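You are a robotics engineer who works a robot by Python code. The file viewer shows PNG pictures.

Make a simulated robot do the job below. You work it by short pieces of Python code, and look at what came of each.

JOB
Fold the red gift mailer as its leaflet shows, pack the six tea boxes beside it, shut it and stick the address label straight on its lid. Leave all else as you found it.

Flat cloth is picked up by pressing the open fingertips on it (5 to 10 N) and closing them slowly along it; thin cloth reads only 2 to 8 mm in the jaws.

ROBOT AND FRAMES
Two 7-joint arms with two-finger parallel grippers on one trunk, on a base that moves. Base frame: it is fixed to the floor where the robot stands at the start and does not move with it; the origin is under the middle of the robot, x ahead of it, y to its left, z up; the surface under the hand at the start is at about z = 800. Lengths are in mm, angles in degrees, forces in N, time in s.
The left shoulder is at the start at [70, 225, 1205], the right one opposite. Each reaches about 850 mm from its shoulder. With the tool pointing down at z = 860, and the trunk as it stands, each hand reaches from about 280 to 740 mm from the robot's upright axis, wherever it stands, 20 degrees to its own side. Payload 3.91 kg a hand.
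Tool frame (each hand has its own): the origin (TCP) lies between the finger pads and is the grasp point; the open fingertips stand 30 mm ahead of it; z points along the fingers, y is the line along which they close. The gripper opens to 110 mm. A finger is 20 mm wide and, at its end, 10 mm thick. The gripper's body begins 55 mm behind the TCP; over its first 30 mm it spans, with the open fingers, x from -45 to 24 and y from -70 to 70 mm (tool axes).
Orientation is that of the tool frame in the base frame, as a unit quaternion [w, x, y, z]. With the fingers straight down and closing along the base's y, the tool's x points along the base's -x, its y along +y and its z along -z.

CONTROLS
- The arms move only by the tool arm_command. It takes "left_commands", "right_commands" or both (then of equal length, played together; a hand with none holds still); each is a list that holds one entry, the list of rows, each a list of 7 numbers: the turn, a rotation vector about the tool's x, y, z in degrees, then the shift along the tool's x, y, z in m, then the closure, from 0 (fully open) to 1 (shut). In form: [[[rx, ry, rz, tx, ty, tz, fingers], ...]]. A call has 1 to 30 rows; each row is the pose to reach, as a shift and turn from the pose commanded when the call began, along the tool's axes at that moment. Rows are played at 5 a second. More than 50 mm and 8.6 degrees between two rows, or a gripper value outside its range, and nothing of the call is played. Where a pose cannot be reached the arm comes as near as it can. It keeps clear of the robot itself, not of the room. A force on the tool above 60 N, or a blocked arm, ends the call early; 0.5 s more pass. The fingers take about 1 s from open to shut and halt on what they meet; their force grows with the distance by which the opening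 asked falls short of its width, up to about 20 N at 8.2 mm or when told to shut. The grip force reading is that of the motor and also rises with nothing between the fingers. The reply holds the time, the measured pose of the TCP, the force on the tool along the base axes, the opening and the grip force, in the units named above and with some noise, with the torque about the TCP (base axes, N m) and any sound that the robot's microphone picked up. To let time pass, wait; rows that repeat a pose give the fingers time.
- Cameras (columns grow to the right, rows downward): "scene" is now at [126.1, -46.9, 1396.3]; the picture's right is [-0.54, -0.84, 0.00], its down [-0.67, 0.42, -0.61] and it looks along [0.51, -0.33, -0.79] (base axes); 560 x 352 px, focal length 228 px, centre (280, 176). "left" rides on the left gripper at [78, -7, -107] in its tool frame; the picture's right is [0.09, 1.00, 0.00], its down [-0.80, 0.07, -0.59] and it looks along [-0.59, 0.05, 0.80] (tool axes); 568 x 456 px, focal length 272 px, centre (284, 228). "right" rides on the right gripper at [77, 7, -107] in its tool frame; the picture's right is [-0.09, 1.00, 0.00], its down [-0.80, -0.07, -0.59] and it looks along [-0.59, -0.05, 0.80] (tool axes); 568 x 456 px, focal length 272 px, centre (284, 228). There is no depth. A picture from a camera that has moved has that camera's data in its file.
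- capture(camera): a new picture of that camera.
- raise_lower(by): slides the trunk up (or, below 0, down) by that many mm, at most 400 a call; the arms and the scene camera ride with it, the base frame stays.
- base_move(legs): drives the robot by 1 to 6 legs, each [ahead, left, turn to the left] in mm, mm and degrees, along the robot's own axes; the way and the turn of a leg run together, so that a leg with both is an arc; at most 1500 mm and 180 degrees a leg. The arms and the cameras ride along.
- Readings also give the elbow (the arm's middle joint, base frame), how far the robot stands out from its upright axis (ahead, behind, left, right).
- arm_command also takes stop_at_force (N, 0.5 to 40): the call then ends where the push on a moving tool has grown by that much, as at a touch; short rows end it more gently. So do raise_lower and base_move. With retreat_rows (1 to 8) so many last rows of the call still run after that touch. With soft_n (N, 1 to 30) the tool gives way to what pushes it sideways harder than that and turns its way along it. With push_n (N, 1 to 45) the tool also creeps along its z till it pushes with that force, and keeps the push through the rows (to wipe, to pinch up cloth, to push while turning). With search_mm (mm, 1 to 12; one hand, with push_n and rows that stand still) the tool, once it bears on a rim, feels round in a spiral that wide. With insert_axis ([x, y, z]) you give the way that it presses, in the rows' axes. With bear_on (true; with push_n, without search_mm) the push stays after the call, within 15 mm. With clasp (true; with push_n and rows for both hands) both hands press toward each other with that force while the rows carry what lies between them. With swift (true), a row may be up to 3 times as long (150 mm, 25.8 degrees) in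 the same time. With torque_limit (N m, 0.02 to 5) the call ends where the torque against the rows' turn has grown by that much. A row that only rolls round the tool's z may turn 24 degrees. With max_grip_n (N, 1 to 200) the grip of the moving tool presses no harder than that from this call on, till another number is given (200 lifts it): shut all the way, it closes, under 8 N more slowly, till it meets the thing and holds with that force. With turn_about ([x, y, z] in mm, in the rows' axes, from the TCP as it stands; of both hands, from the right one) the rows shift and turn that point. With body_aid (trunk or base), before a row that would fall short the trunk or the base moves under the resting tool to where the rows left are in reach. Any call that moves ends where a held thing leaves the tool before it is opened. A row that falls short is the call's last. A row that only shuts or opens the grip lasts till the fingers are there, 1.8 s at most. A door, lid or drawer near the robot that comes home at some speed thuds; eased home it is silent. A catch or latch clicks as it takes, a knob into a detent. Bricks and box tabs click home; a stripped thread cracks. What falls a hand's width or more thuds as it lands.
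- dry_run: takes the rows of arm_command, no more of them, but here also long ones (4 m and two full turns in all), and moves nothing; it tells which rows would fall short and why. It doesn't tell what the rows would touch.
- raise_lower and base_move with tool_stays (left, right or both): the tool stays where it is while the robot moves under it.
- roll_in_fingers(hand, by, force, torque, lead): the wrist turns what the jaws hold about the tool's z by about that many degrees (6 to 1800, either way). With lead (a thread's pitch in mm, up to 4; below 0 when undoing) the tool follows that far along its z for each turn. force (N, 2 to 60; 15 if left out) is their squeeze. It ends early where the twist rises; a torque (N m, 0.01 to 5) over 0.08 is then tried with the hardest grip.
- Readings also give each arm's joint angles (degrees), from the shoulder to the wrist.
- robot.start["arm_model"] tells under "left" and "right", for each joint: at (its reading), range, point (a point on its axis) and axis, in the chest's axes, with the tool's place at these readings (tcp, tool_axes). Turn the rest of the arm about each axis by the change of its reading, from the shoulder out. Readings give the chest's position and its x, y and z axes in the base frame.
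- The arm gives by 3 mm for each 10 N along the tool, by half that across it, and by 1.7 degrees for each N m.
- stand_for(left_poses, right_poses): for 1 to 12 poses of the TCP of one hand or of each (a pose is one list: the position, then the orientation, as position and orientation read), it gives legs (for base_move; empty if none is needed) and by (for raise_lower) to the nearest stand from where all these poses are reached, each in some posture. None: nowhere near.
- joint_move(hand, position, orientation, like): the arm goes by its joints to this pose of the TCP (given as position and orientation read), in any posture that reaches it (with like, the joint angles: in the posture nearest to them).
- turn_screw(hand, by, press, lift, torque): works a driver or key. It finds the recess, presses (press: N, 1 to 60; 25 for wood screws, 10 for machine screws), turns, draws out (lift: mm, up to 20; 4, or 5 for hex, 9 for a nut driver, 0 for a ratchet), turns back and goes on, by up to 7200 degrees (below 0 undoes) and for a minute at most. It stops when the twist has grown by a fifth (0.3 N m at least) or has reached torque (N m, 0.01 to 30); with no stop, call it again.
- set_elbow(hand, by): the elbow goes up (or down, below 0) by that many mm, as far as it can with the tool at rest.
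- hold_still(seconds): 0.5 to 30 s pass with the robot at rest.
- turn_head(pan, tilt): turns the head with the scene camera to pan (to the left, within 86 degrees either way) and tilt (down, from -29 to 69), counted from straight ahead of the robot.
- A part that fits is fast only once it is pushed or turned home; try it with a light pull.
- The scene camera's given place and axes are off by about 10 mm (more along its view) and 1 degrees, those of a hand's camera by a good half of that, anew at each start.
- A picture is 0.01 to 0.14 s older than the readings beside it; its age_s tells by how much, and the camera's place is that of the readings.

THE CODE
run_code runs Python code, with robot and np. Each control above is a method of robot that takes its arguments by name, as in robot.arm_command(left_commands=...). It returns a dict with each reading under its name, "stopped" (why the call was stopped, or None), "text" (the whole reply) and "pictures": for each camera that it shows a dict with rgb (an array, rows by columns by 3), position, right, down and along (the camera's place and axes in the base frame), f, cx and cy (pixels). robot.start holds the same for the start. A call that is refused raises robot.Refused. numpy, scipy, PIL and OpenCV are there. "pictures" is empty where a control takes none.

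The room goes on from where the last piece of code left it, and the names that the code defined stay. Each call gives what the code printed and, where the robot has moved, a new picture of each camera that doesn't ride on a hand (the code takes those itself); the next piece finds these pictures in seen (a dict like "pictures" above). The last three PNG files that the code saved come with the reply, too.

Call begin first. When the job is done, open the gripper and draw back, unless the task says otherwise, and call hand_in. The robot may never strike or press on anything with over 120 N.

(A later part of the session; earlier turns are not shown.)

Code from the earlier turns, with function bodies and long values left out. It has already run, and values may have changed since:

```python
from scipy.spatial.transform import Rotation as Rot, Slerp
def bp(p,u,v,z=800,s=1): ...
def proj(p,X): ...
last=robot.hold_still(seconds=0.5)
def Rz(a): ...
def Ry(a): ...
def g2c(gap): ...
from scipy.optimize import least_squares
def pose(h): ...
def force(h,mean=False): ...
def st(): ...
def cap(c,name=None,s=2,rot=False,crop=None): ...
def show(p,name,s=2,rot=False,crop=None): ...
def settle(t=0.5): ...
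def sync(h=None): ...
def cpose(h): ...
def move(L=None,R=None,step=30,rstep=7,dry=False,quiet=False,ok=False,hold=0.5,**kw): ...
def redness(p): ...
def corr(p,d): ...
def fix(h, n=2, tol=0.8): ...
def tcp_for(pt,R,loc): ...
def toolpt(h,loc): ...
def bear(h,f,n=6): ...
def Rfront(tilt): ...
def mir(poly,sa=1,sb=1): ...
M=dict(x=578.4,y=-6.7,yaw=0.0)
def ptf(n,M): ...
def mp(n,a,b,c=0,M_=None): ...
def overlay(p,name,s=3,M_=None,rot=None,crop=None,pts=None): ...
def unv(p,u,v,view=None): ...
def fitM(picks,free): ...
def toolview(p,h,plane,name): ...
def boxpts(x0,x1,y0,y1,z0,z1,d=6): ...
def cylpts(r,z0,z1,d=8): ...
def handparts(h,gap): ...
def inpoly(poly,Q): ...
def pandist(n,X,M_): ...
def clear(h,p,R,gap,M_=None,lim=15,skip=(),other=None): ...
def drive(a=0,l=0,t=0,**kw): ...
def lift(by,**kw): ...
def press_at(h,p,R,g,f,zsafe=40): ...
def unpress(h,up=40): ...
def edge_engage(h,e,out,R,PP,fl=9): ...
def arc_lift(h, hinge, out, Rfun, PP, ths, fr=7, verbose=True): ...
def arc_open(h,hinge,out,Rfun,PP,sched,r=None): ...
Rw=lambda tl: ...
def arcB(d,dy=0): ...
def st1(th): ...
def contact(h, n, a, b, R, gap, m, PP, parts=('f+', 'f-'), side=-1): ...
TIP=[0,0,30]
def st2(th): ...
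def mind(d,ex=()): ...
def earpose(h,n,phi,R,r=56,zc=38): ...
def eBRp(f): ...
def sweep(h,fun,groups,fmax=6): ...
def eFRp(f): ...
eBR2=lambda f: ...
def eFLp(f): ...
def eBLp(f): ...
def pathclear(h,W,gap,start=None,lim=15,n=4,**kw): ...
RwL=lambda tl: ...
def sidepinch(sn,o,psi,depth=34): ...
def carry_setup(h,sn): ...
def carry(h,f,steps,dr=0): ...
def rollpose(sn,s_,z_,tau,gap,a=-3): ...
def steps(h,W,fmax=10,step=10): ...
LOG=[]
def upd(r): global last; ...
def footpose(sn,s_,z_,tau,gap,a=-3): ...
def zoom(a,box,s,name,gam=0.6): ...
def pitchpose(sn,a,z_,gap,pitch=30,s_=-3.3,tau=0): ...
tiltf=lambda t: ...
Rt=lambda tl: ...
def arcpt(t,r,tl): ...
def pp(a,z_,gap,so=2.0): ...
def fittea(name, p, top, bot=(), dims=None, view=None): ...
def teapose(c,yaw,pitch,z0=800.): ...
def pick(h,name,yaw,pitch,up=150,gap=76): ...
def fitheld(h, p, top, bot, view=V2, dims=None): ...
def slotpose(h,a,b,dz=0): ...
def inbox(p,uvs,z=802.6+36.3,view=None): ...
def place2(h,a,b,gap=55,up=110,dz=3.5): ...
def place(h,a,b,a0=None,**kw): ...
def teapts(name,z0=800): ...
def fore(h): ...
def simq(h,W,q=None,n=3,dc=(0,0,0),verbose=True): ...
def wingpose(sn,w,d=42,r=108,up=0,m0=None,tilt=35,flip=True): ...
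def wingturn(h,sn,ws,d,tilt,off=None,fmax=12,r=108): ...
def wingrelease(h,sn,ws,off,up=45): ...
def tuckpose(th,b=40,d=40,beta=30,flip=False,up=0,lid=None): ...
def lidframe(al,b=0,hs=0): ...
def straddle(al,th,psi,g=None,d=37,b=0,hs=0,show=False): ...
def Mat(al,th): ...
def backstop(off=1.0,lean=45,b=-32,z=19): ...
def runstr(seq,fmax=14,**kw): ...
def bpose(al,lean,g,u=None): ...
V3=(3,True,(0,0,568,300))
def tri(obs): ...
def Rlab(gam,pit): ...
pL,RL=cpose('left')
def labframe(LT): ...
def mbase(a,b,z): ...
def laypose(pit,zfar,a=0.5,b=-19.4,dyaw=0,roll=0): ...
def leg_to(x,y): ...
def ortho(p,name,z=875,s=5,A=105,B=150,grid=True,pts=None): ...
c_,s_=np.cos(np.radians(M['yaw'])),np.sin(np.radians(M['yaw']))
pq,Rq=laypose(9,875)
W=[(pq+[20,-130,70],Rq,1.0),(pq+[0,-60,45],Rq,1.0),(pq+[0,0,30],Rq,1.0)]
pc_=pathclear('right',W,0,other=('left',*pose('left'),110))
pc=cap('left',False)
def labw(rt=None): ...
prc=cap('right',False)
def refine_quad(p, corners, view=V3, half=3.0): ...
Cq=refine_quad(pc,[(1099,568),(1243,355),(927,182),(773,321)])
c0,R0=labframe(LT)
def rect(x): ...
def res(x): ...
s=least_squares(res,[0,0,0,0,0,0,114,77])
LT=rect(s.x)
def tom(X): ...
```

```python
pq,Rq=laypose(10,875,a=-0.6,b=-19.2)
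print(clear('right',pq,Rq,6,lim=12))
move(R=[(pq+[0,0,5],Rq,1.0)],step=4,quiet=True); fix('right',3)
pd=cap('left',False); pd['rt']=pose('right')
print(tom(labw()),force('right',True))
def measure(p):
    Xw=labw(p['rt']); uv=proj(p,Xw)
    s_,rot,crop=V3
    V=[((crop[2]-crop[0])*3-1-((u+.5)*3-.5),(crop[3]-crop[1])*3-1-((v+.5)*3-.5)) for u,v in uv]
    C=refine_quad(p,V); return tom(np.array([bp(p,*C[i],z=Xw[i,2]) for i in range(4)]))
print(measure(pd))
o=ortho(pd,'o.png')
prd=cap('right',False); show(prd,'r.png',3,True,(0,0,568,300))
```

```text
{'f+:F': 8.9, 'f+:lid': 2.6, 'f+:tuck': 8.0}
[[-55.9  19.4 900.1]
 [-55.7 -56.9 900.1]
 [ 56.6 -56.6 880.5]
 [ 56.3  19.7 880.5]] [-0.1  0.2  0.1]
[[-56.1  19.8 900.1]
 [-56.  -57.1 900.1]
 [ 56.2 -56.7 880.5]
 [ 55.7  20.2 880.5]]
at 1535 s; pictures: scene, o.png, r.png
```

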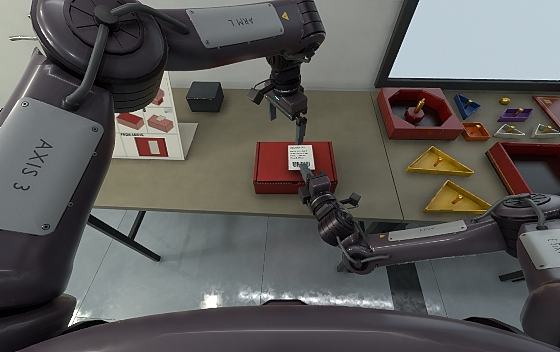

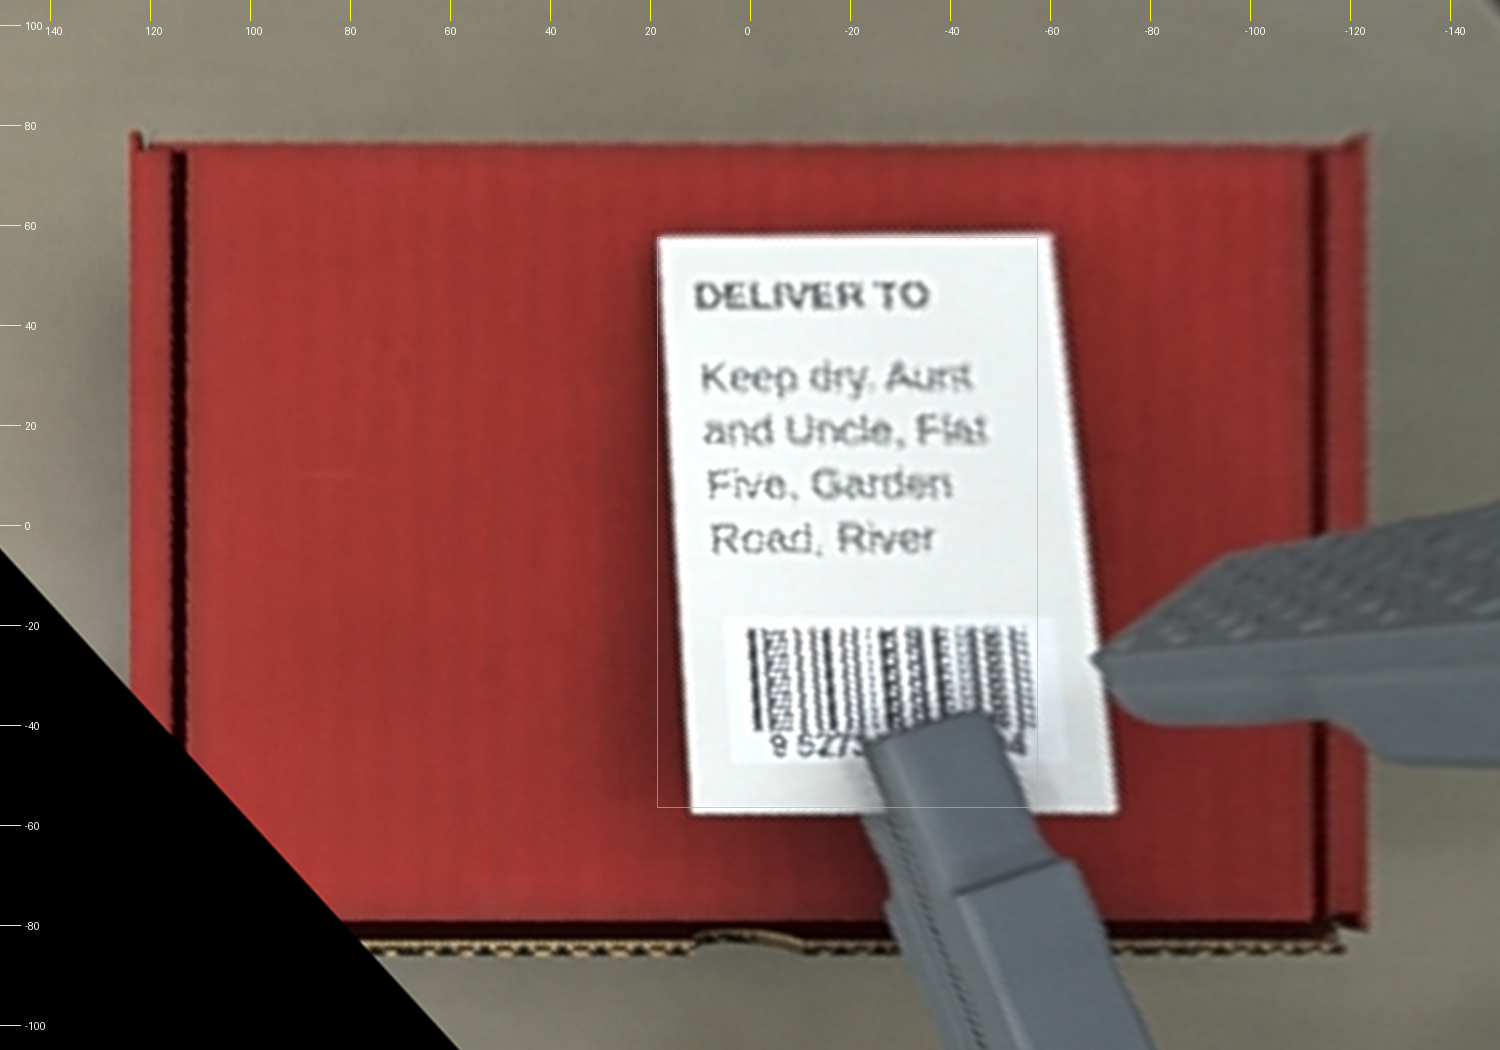

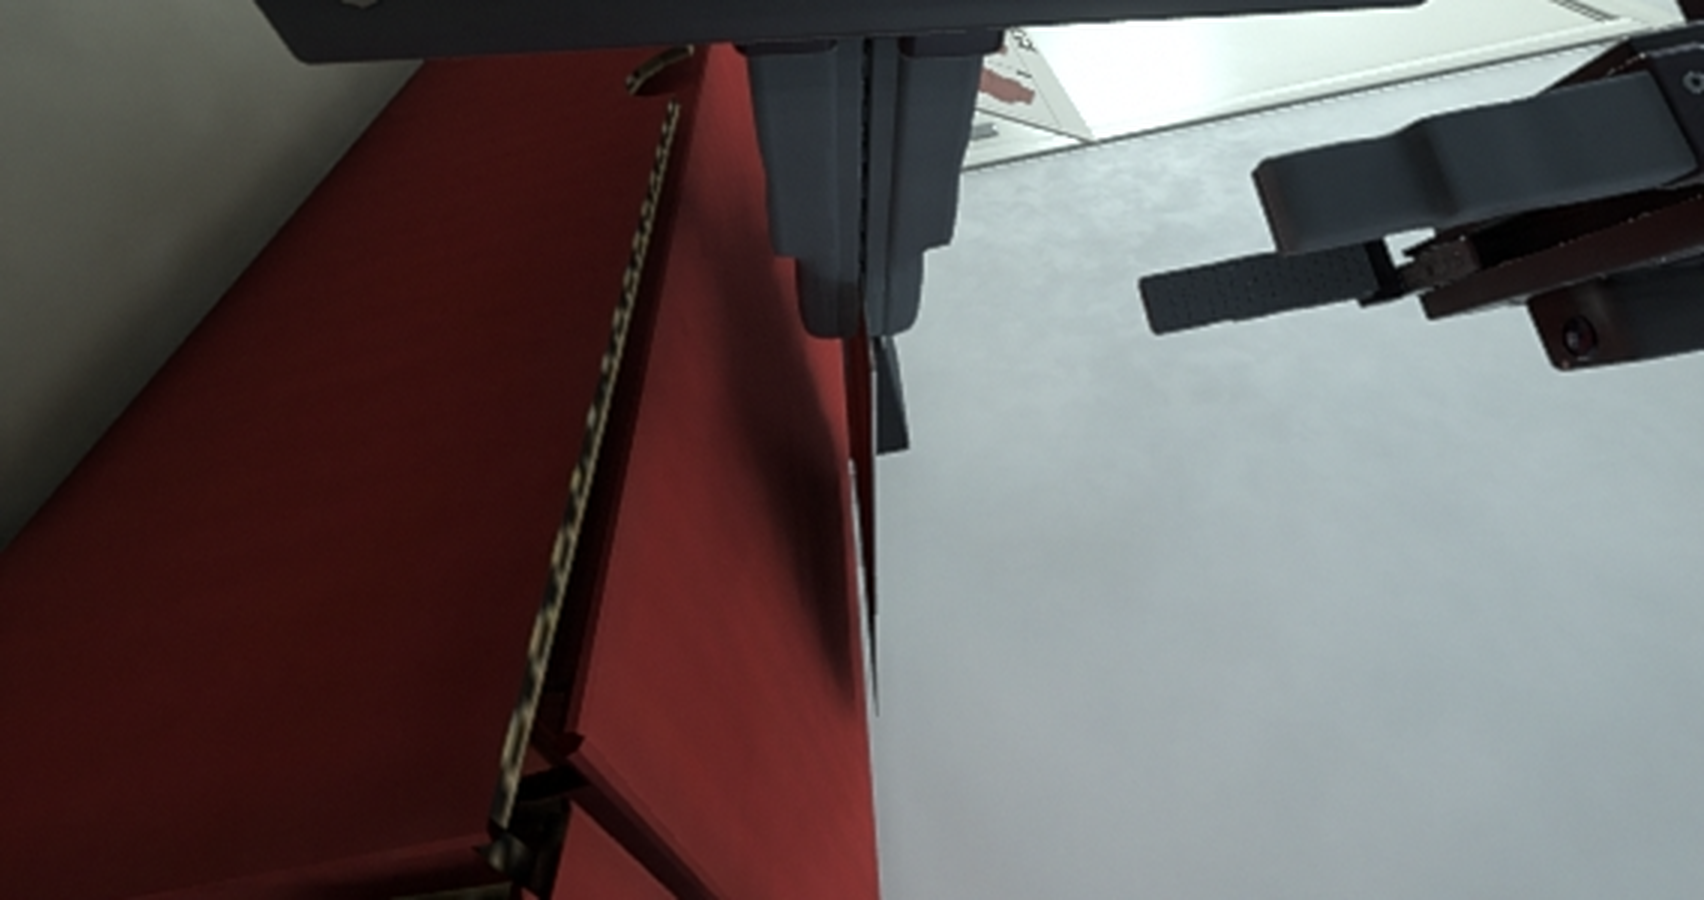

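```python
pq,Rq=laypose(10,875,a=-0.6,b=-19.5,dyaw=-0.3)
r=move(R=[(pq+[0,0,-4],Rq,1.0)],step=0.7,stop_at_force=0.8,quiet=True)
print(r['stopped'],tom(labw()),force('right',True),last['right_wrist_torque'])
pe=cap('left',False); pe['rt']=pose('right')
print(measure(pe))
o=ortho(pe,'o.png')
pre=cap('right',False); show(pre,'r.png',3,True,(0,0,568,300))
```

```text
STOP: stopped in row 10 (right hand): the force on the tool changed by as much as was asked; the commanded pose now lies on the row's line, as far along as the tool got
stopped in row 10 (right hand): the force on the tool changed by as much as was asked; the commanded pose now lies on the row's line, as far along as the tool got [[-56.2  20.  895. ]
 [-56.  -56.3 895. ]
 [ 56.2 -55.9 875.4]
 [ 56.   20.3 875.4]] [-0.2  0.3  0.3] [-0.01, -0.06, 0.0]
[[-55.7  19.4 895. ]
 [-55.7 -57.9 895. ]
 [ 57.3 -57.7 875.4]
 [ 56.8  19.7 875.4]]
at 1538 s; pictures: scene, o.png, r.png
```

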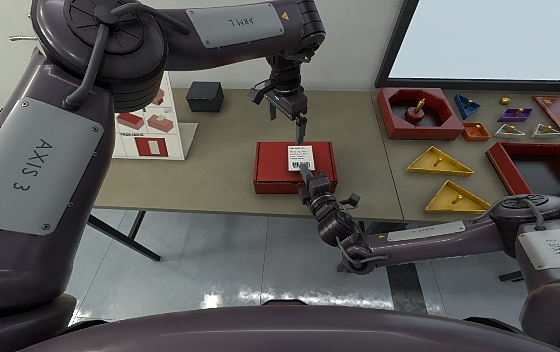

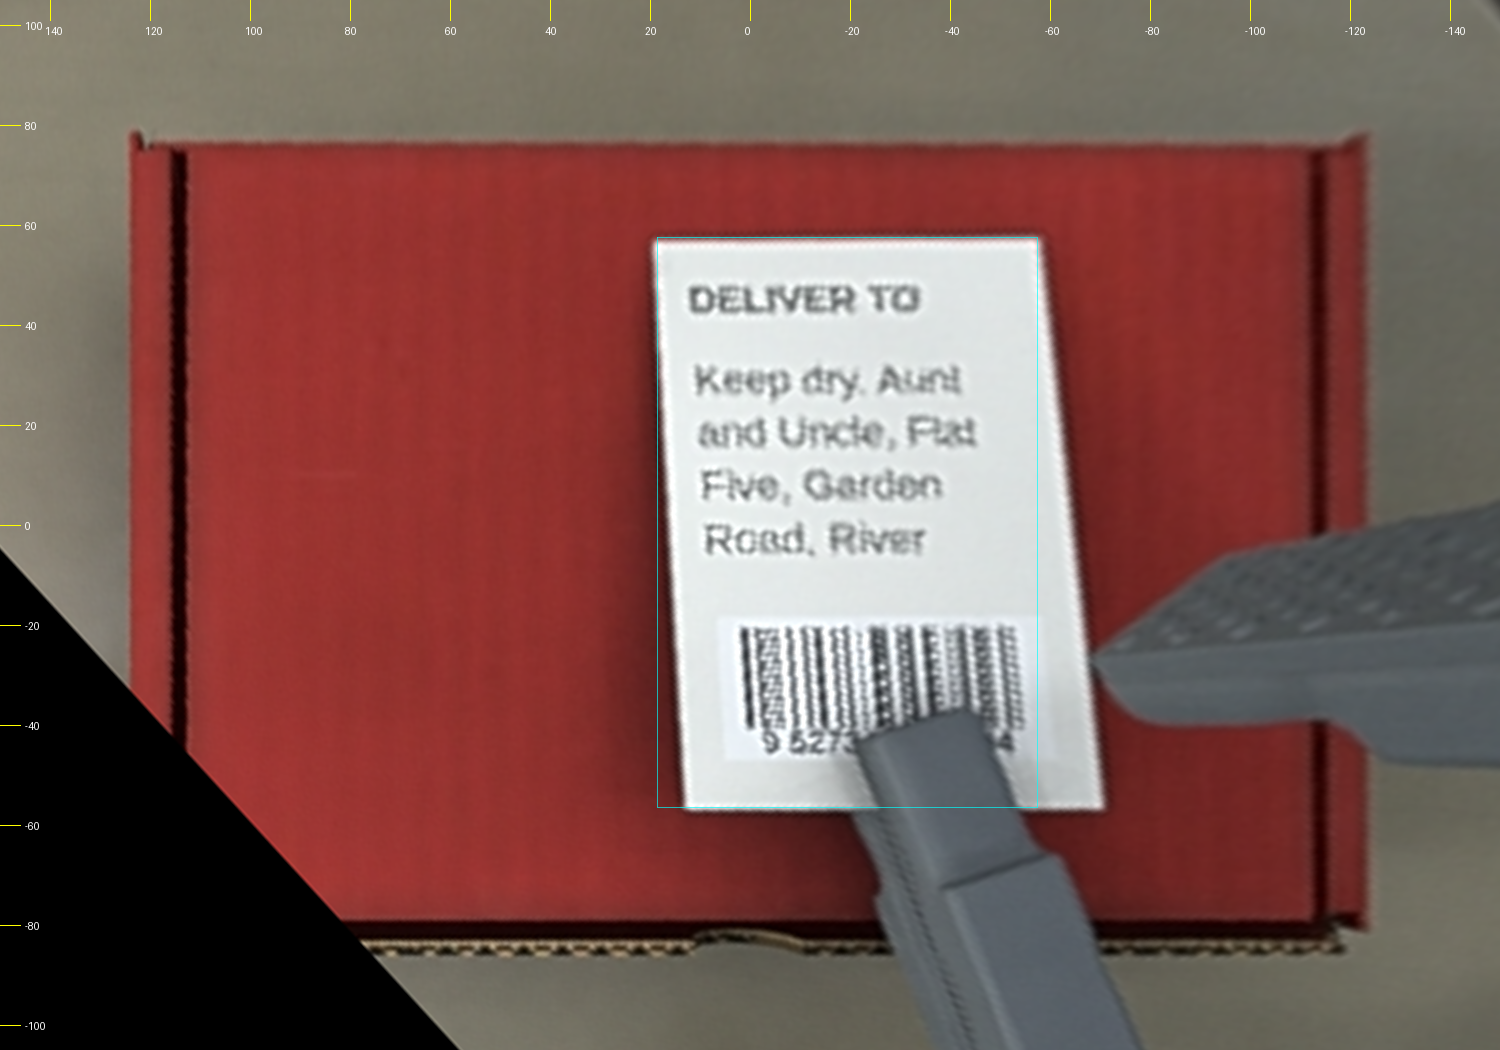

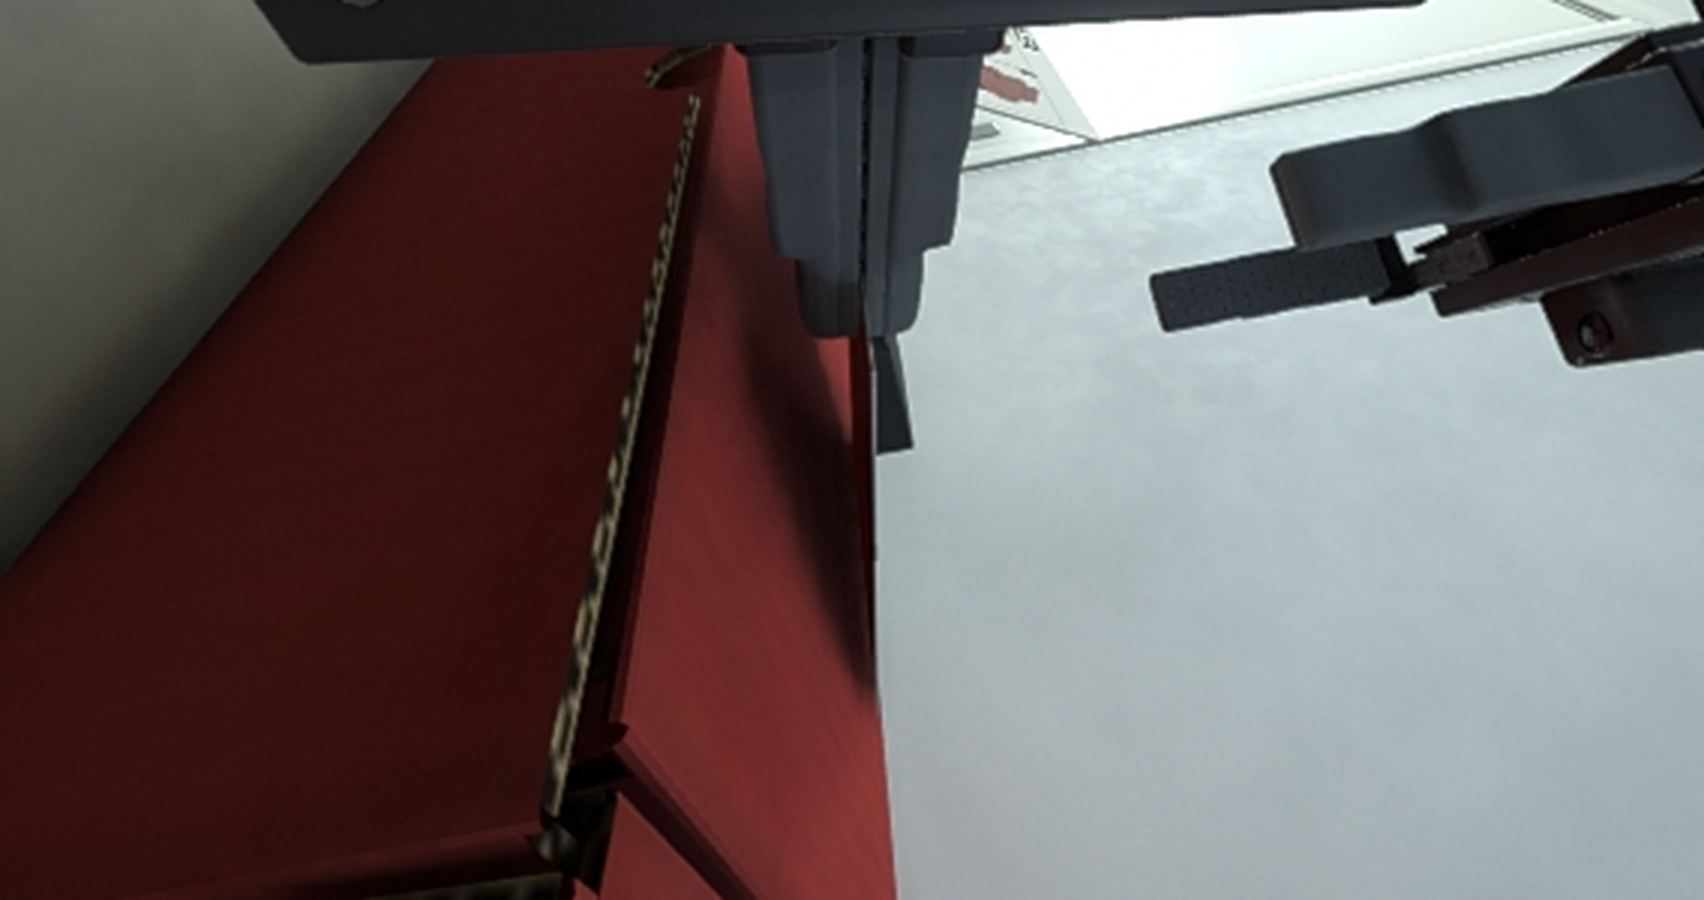

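```python
Xl=np.array([[0,1,0],[1,0,0],[0,0,-1.]]).T  # tool x = +y, tool y = +x, z down
print(np.linalg.det(Xl))
RLq=Rz(M['yaw'])@Ry(-12)@Xl; print(RLq)
tip=mbase(51,-19,879); pLq=tcp_for(tip,RLq,TIP)
W=[(pLq+[0,10,100],RLq,1.0),(pLq+[0,0,30],RLq,1.0),(pLq,RLq,1.0)]
print(pathclear('left',W,0,other=('right',*pose('right'),0))); q=simq('left',W)
```

```text
1.0
[[-0.   1.   0.2]
 [ 1.   0.   0. ]
 [ 0.   0.2 -1. ]]
{'f-:lid': 0.0, 'f+:lid': 1.4}
[ 112  -14 -132   53  -57   33   72] err 0.0 margin 9 j 2 elbow [ 212  119 1328]
[ 102  -17 -135   48  -54   29   73] err 0.0 margin 6 j 2 elbow [ 220  106 1282]
[  98  -18 -135   44  -53   27   72] err 0.0 margin 5 j 2 elbow [ 222  102 1260]
at 1538 s; pictures: none, as the robot has not moved
```

```python
RLq=Rz(M['yaw'])@Ry(-16)@Xl
tip=mbase(50,-19,880); pLq=tcp_for(tip,RLq,TIP)
W=[(pLq+[0,10,100],RLq,1.0),(pLq+[0,0,30],RLq,1.0),(pLq+[0,0,10],RLq,1.0)]
print(pathclear('left',W,0,other=('right',*pose('right'),0))); q=simq('left',W)
rp0=pose('right')[0]
move(L=W,step=10,quiet=True); fix('left',2,1.0)
print(tom(toolpt('left',TIP)),last['left_joint angles'],pose('right')[0]-rp0,force('right',True))
pf=cap('left',False); show(pf,'l.png',3,True,(0,0,568,300))
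prf=cap('right',False); show(prf,'r.png',3,True,(0,0,568,300))
```

```text
{'f-:lid': 9.7, 'f+:lid': 12.4}
[ 113  -11 -130   59  -56   26   75] err 0.0 margin 12 j 2 elbow [ 212  132 1337]
[ 104  -14 -132   54  -53   21   76] err 0.0 margin 9 j 2 elbow [ 222  119 1292]
[ 101  -14 -132   53  -53   19   75] err 0.0 margin 9 j 2 elbow [ 224  117 1277]
  off target left [1.  1.4 2. ] 0.4 F [0.1 0.2 0.2]
[[ 49.7 -19.4 889.7]] [97.5, -11.1, -122.7, 51.8, -59.2, 11.4, 68.0] [ 0.1 -0.1  0. ] [0.1 0.  0.4]
at 1544 s; pictures: scene, l.png, r.png
```

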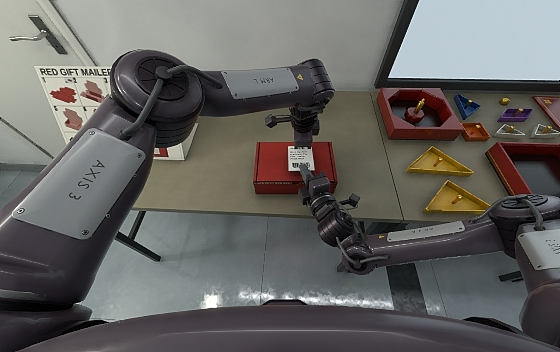

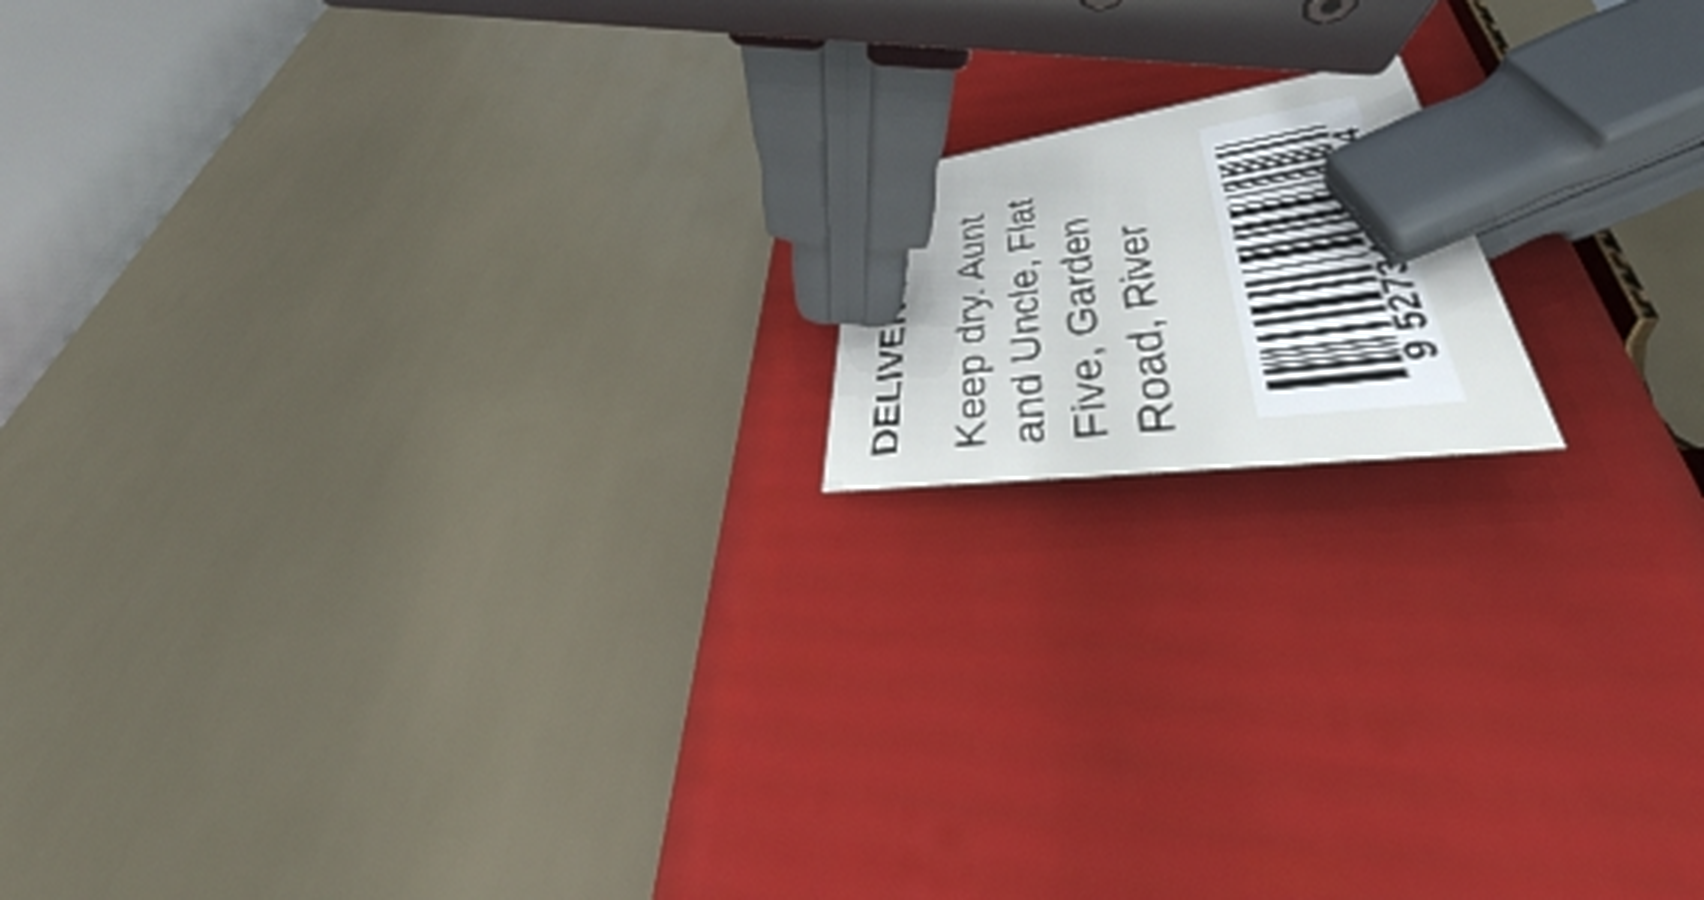

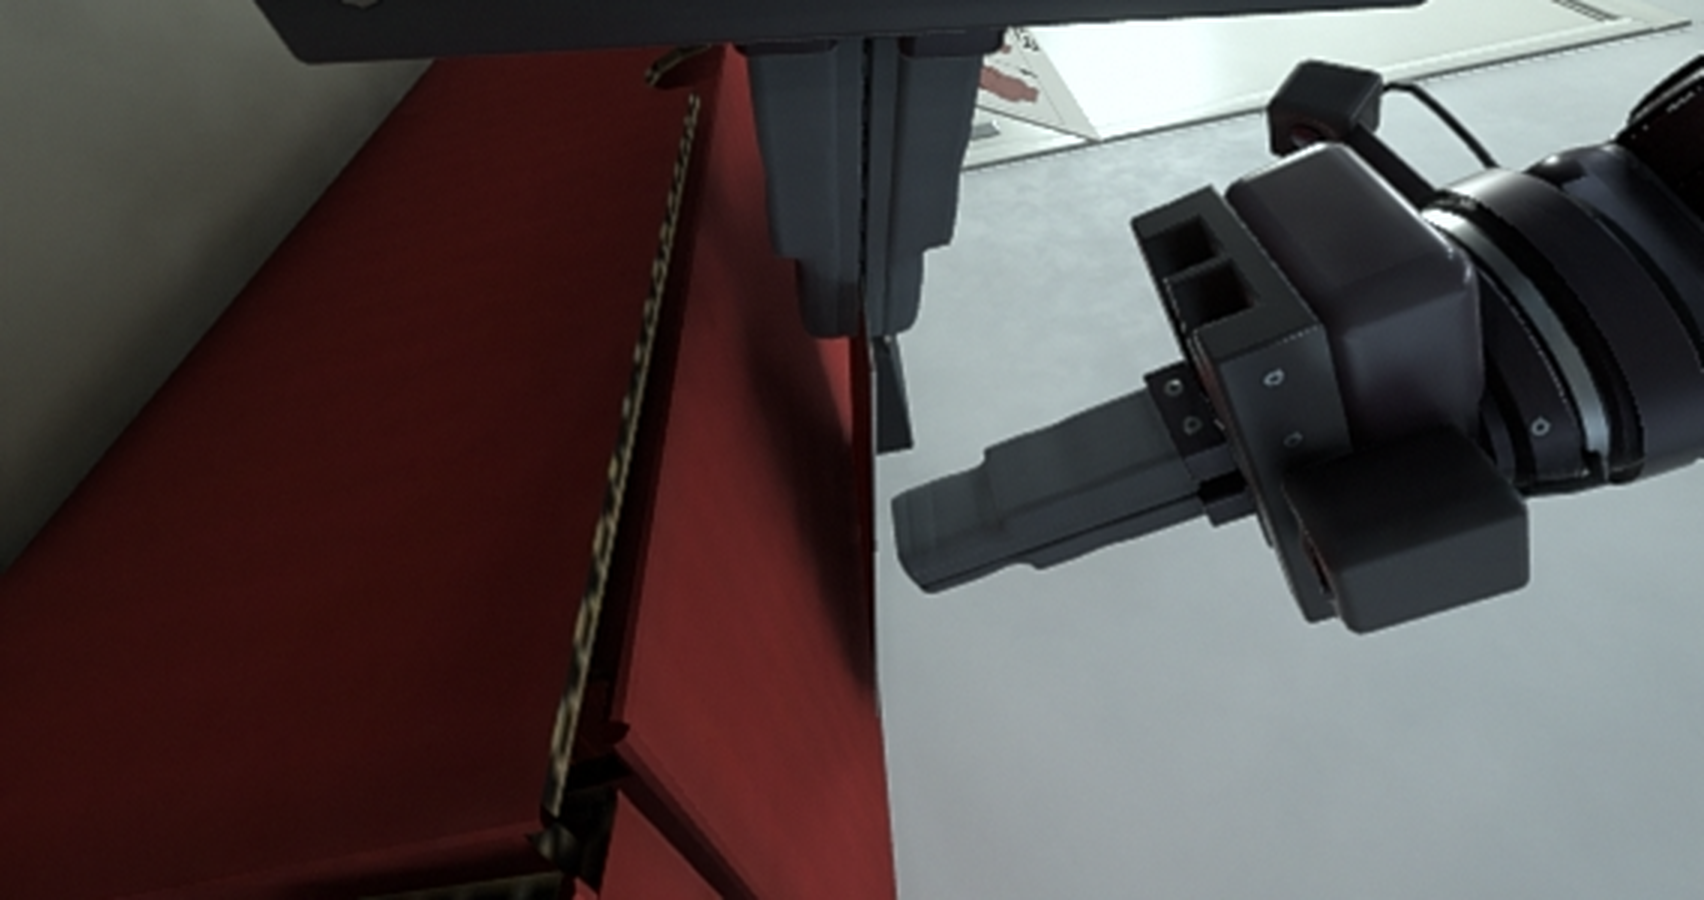

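```python
p,R=cpose('left')
r=move(L=[(p+[3,0,-14],R,1.0)],step=1,stop_at_force=1.5,quiet=True)
print(tom(toolpt('left',TIP)),force('left',True),force('right',True))
bear('left',3,6)
print(tom(toolpt('left',TIP)),force('right',True),LOG[-3:])
pg=cap('left',False); show(pg,'l.png',3,True,(0,0,568,300))
```

```text
STOP: stopped in row 11 (left hand): the force on the tool changed by as much as was asked; the commanded pose now lies on the row's line, as far along as the tool got
[[ 51.6 -19.3 882.3]] [-0.1 -0.4  0.2] [-0.1 -0.   0.4]
[-1.2 -0.3  2.8] [500.6 -62.2 910.2]
[[ 51.5 -19.8 881.4]] [ 0.8 -0.  -0.8] ['heard: click, click', 'heard: click, click']
at 1549 s; pictures: scene, l.png
```

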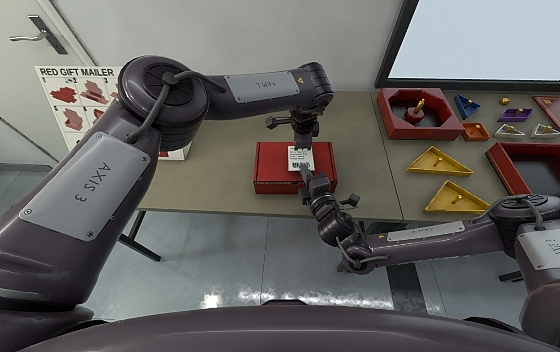

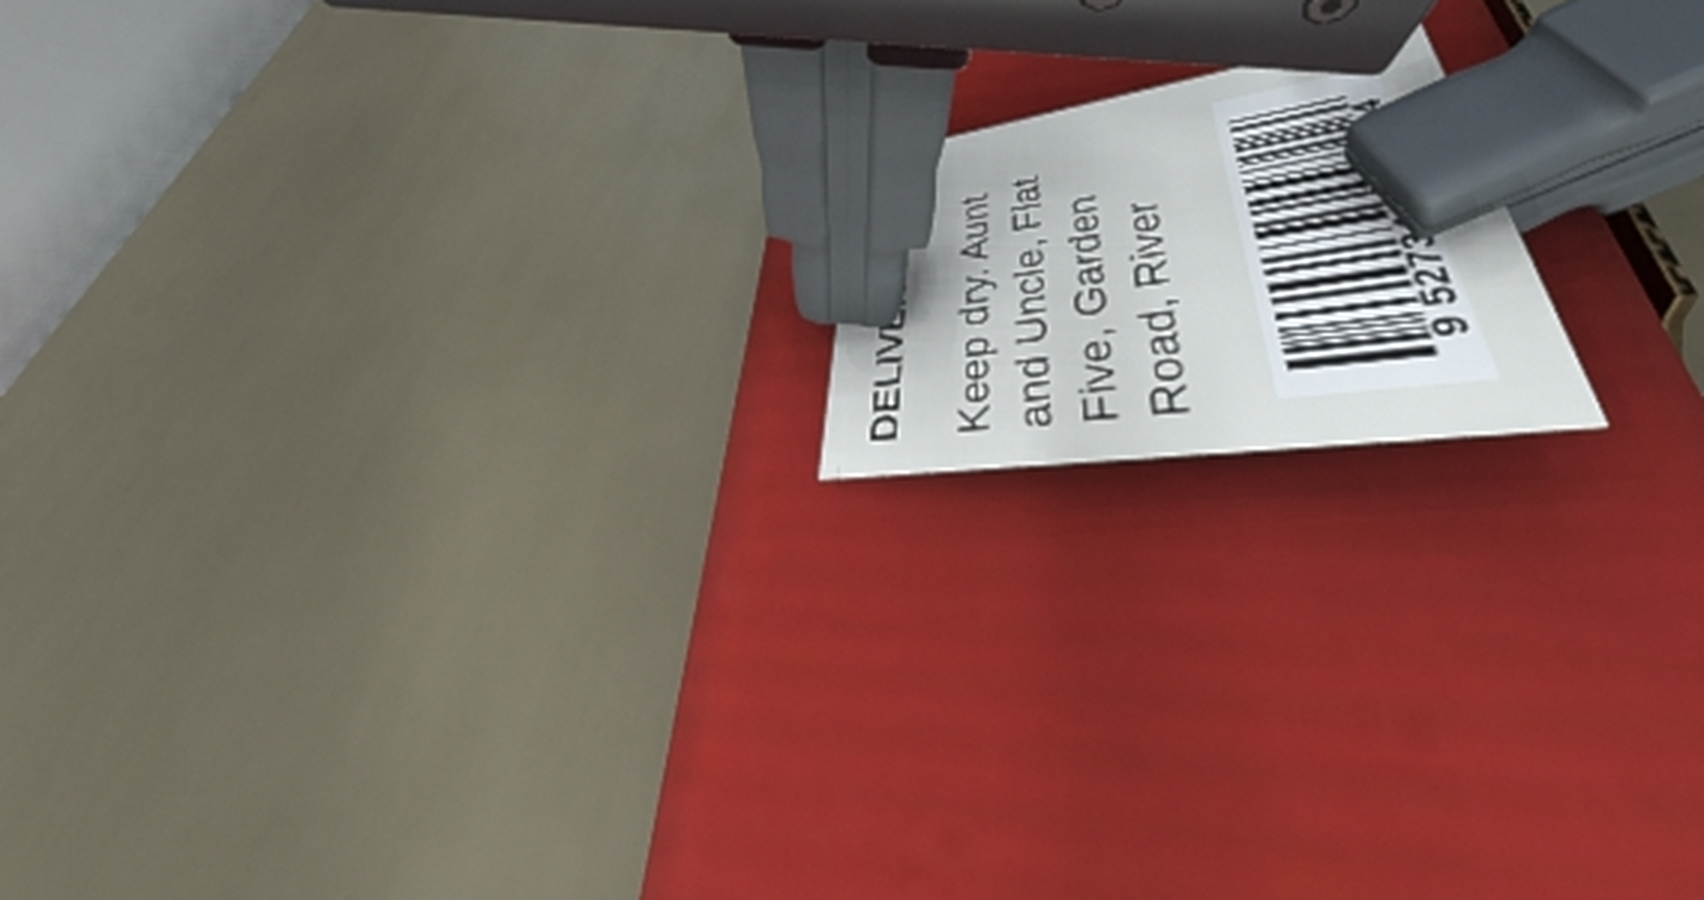

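```python
sync('right'); p,R=cpose('right')
r=move(R=[(p,R,g2c(5))],quiet=True,ok=True); settle(0.6)
print(r['stopped'],pose('right')[0]-p,last['right_finger_gap'],force('right',True),force('left',True),tom(toolpt('left',TIP)))
ph=cap('left',False); show(ph,'l.png',3,True,(0,0,568,300))
prh=cap('right',False); show(prh,'r.png',3,True,(0,0,568,300))
```

```text
None [ 0.  -0.1  0.2] 4.3 [ 0.1  0.  -0.4] [-0.6 -1.4  2.3] [[ 51.8 -19.6 880.9]]
at 1552 s; pictures: scene, l.png, r.png
```

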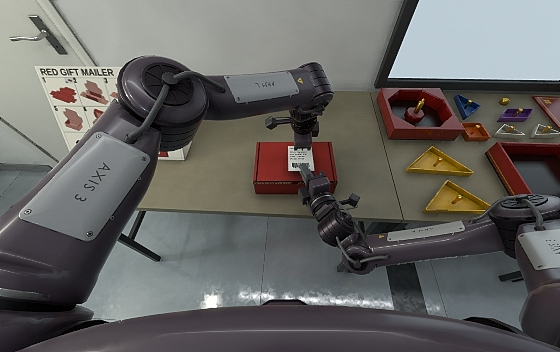

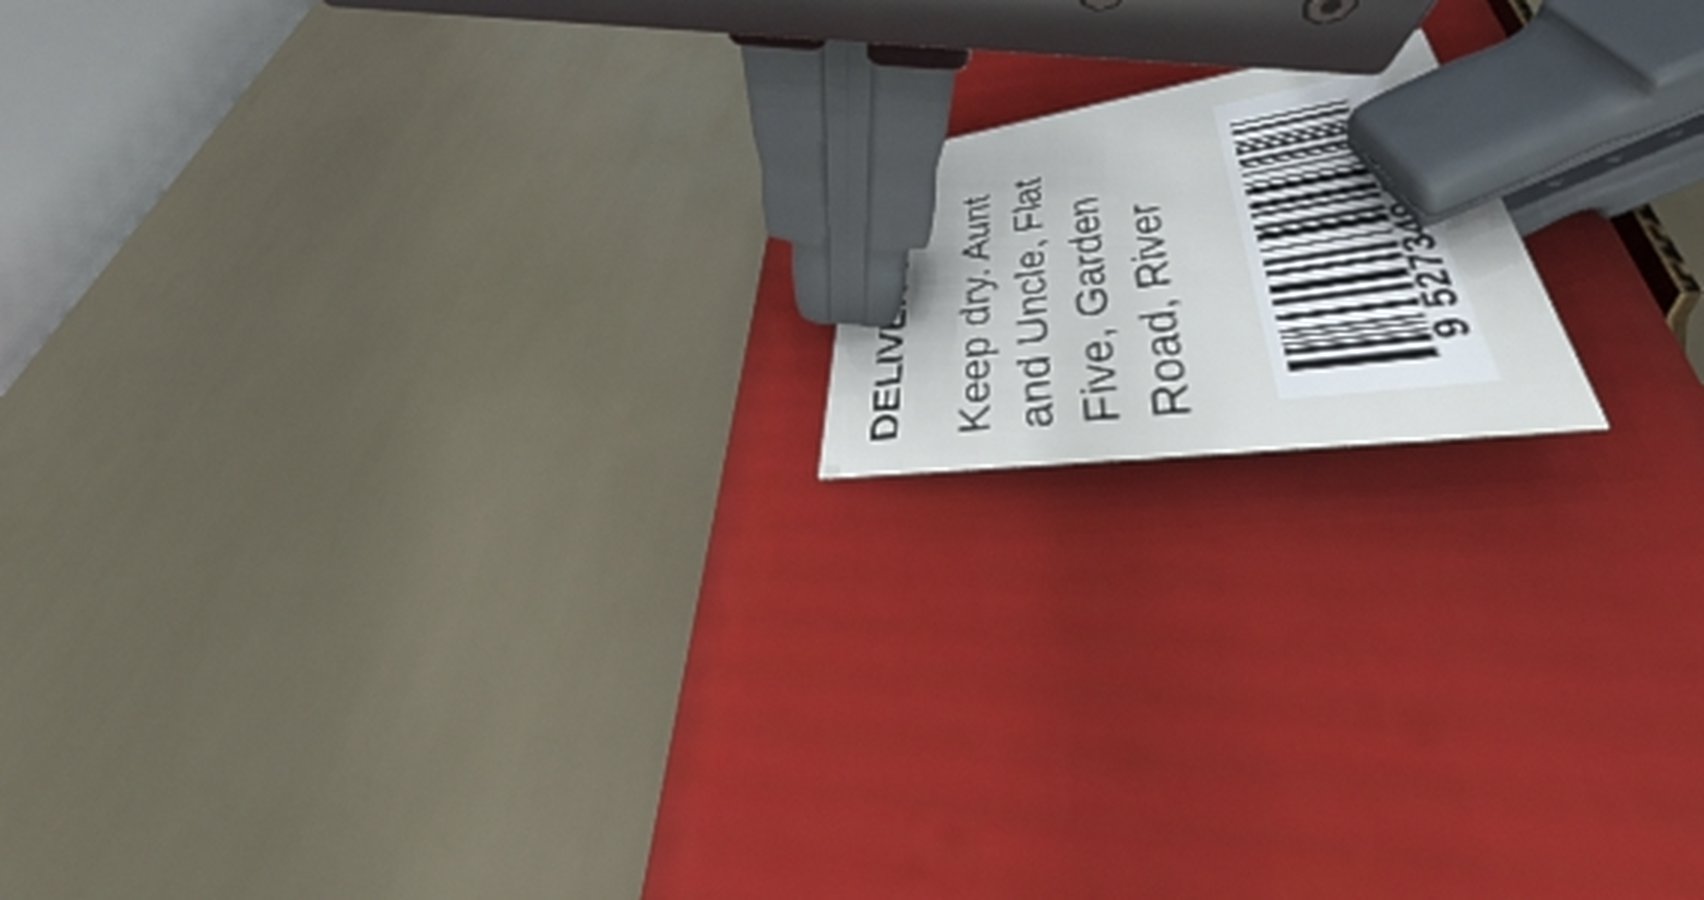

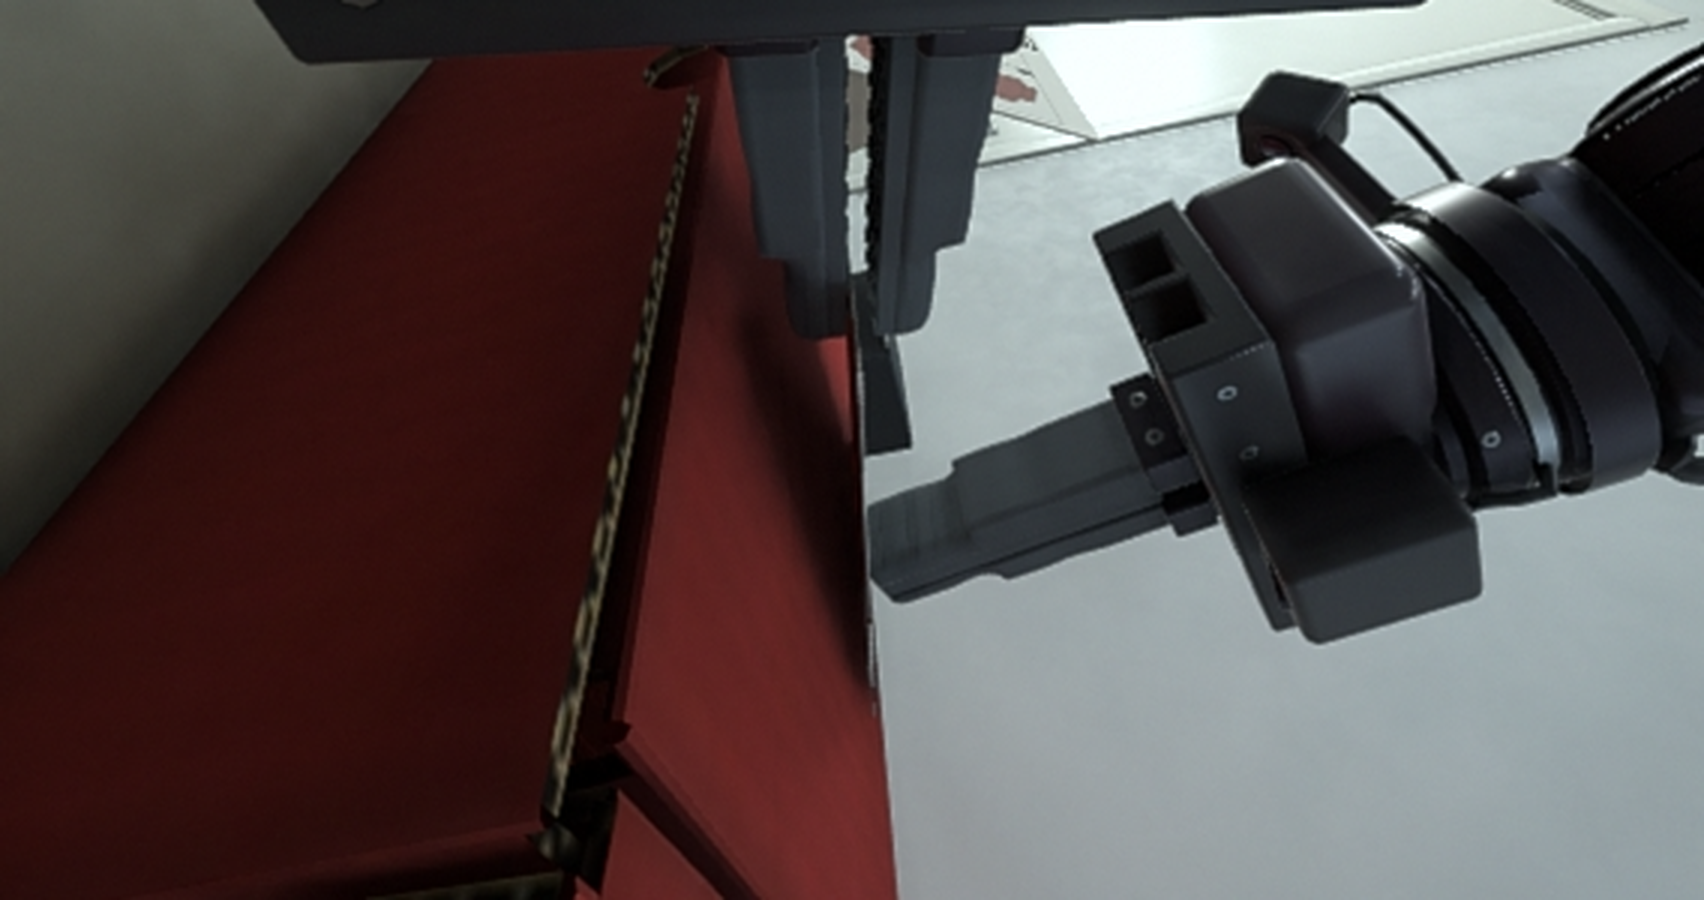

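```python
p,R=cpose('right'); ea=mbase(1,0,0)-mbase(0,0,0); eb=mbase(0,1,0)-mbase(0,0,0); PREL=p.copy()
r=move(R=[(p-ea*10+[0,0,0.5],R,g2c(5))],step=1,quiet=True,ok=True)
print(r['stopped'],pose('right')[0]-p,last['right_finger_gap'],force('right',True),force('left',True),tom(toolpt('left',TIP)))
ph=cap('left',False); show(ph,'l.png',3,True,(0,0,568,300))
```

```text
off target right [ 2.2 -1.   0.1] 0.3 F [-0.1  0.3  0.1]
None [-7.8 -1.5  0.6] 4.3 [-0.1  0.3  0.1] [-0.6 -0.   3.3] [[ 52.2 -19.1 880.8]]
at 1555 s; pictures: scene, l.png
```

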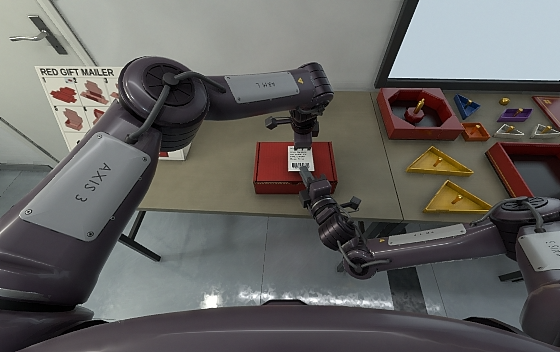

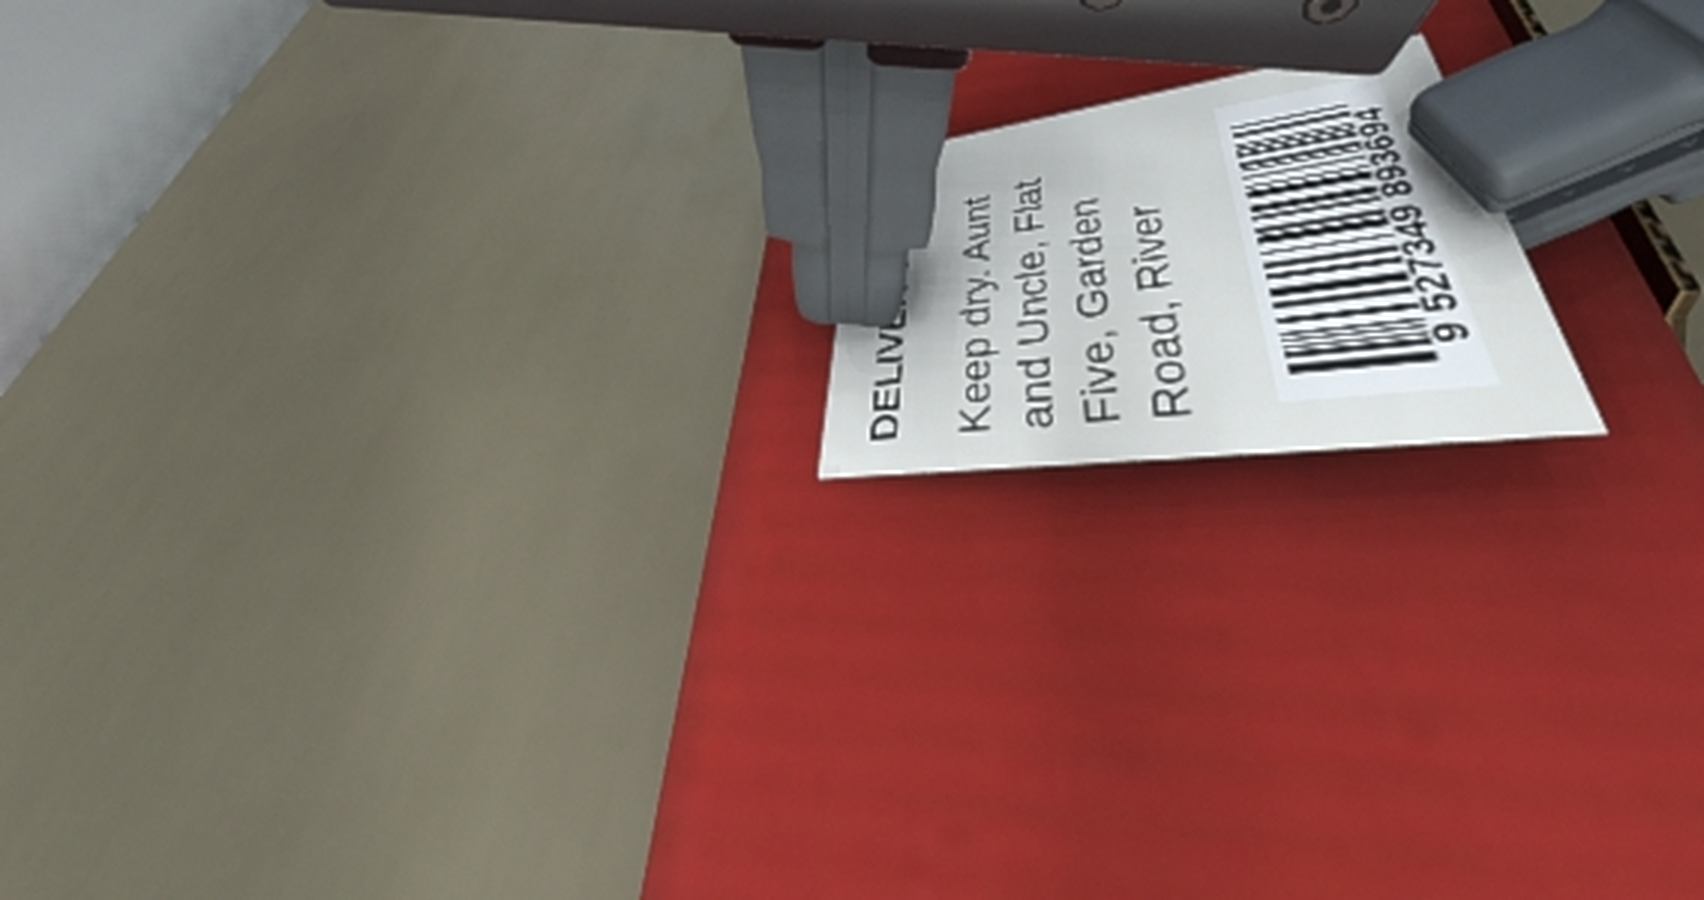

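```python
r=move(R=[(PREL-ea*32+[0,0,1],R,g2c(5))],step=1.2,quiet=True,ok=True)
print(r['stopped'],pose('right')[0]-PREL,last['right_finger_gap'],force('right',True),force('left',True),tom(toolpt('left',TIP)),len(LOG))
pi_=cap('left',False); show(pi_,'l.png',3,True,(0,0,568,300))
pri=cap('right',False); show(pri,'r.png',3,True,(0,0,568,300))
```

```text
None [-32.2  -1.5   1.7] 4.2 [-0.2  0.2  0.1] [-0.9 -1.9  2. ] [[ 53.1 -20.3 879.4]] 2
at 1559 s; pictures: scene, l.png, r.png
```

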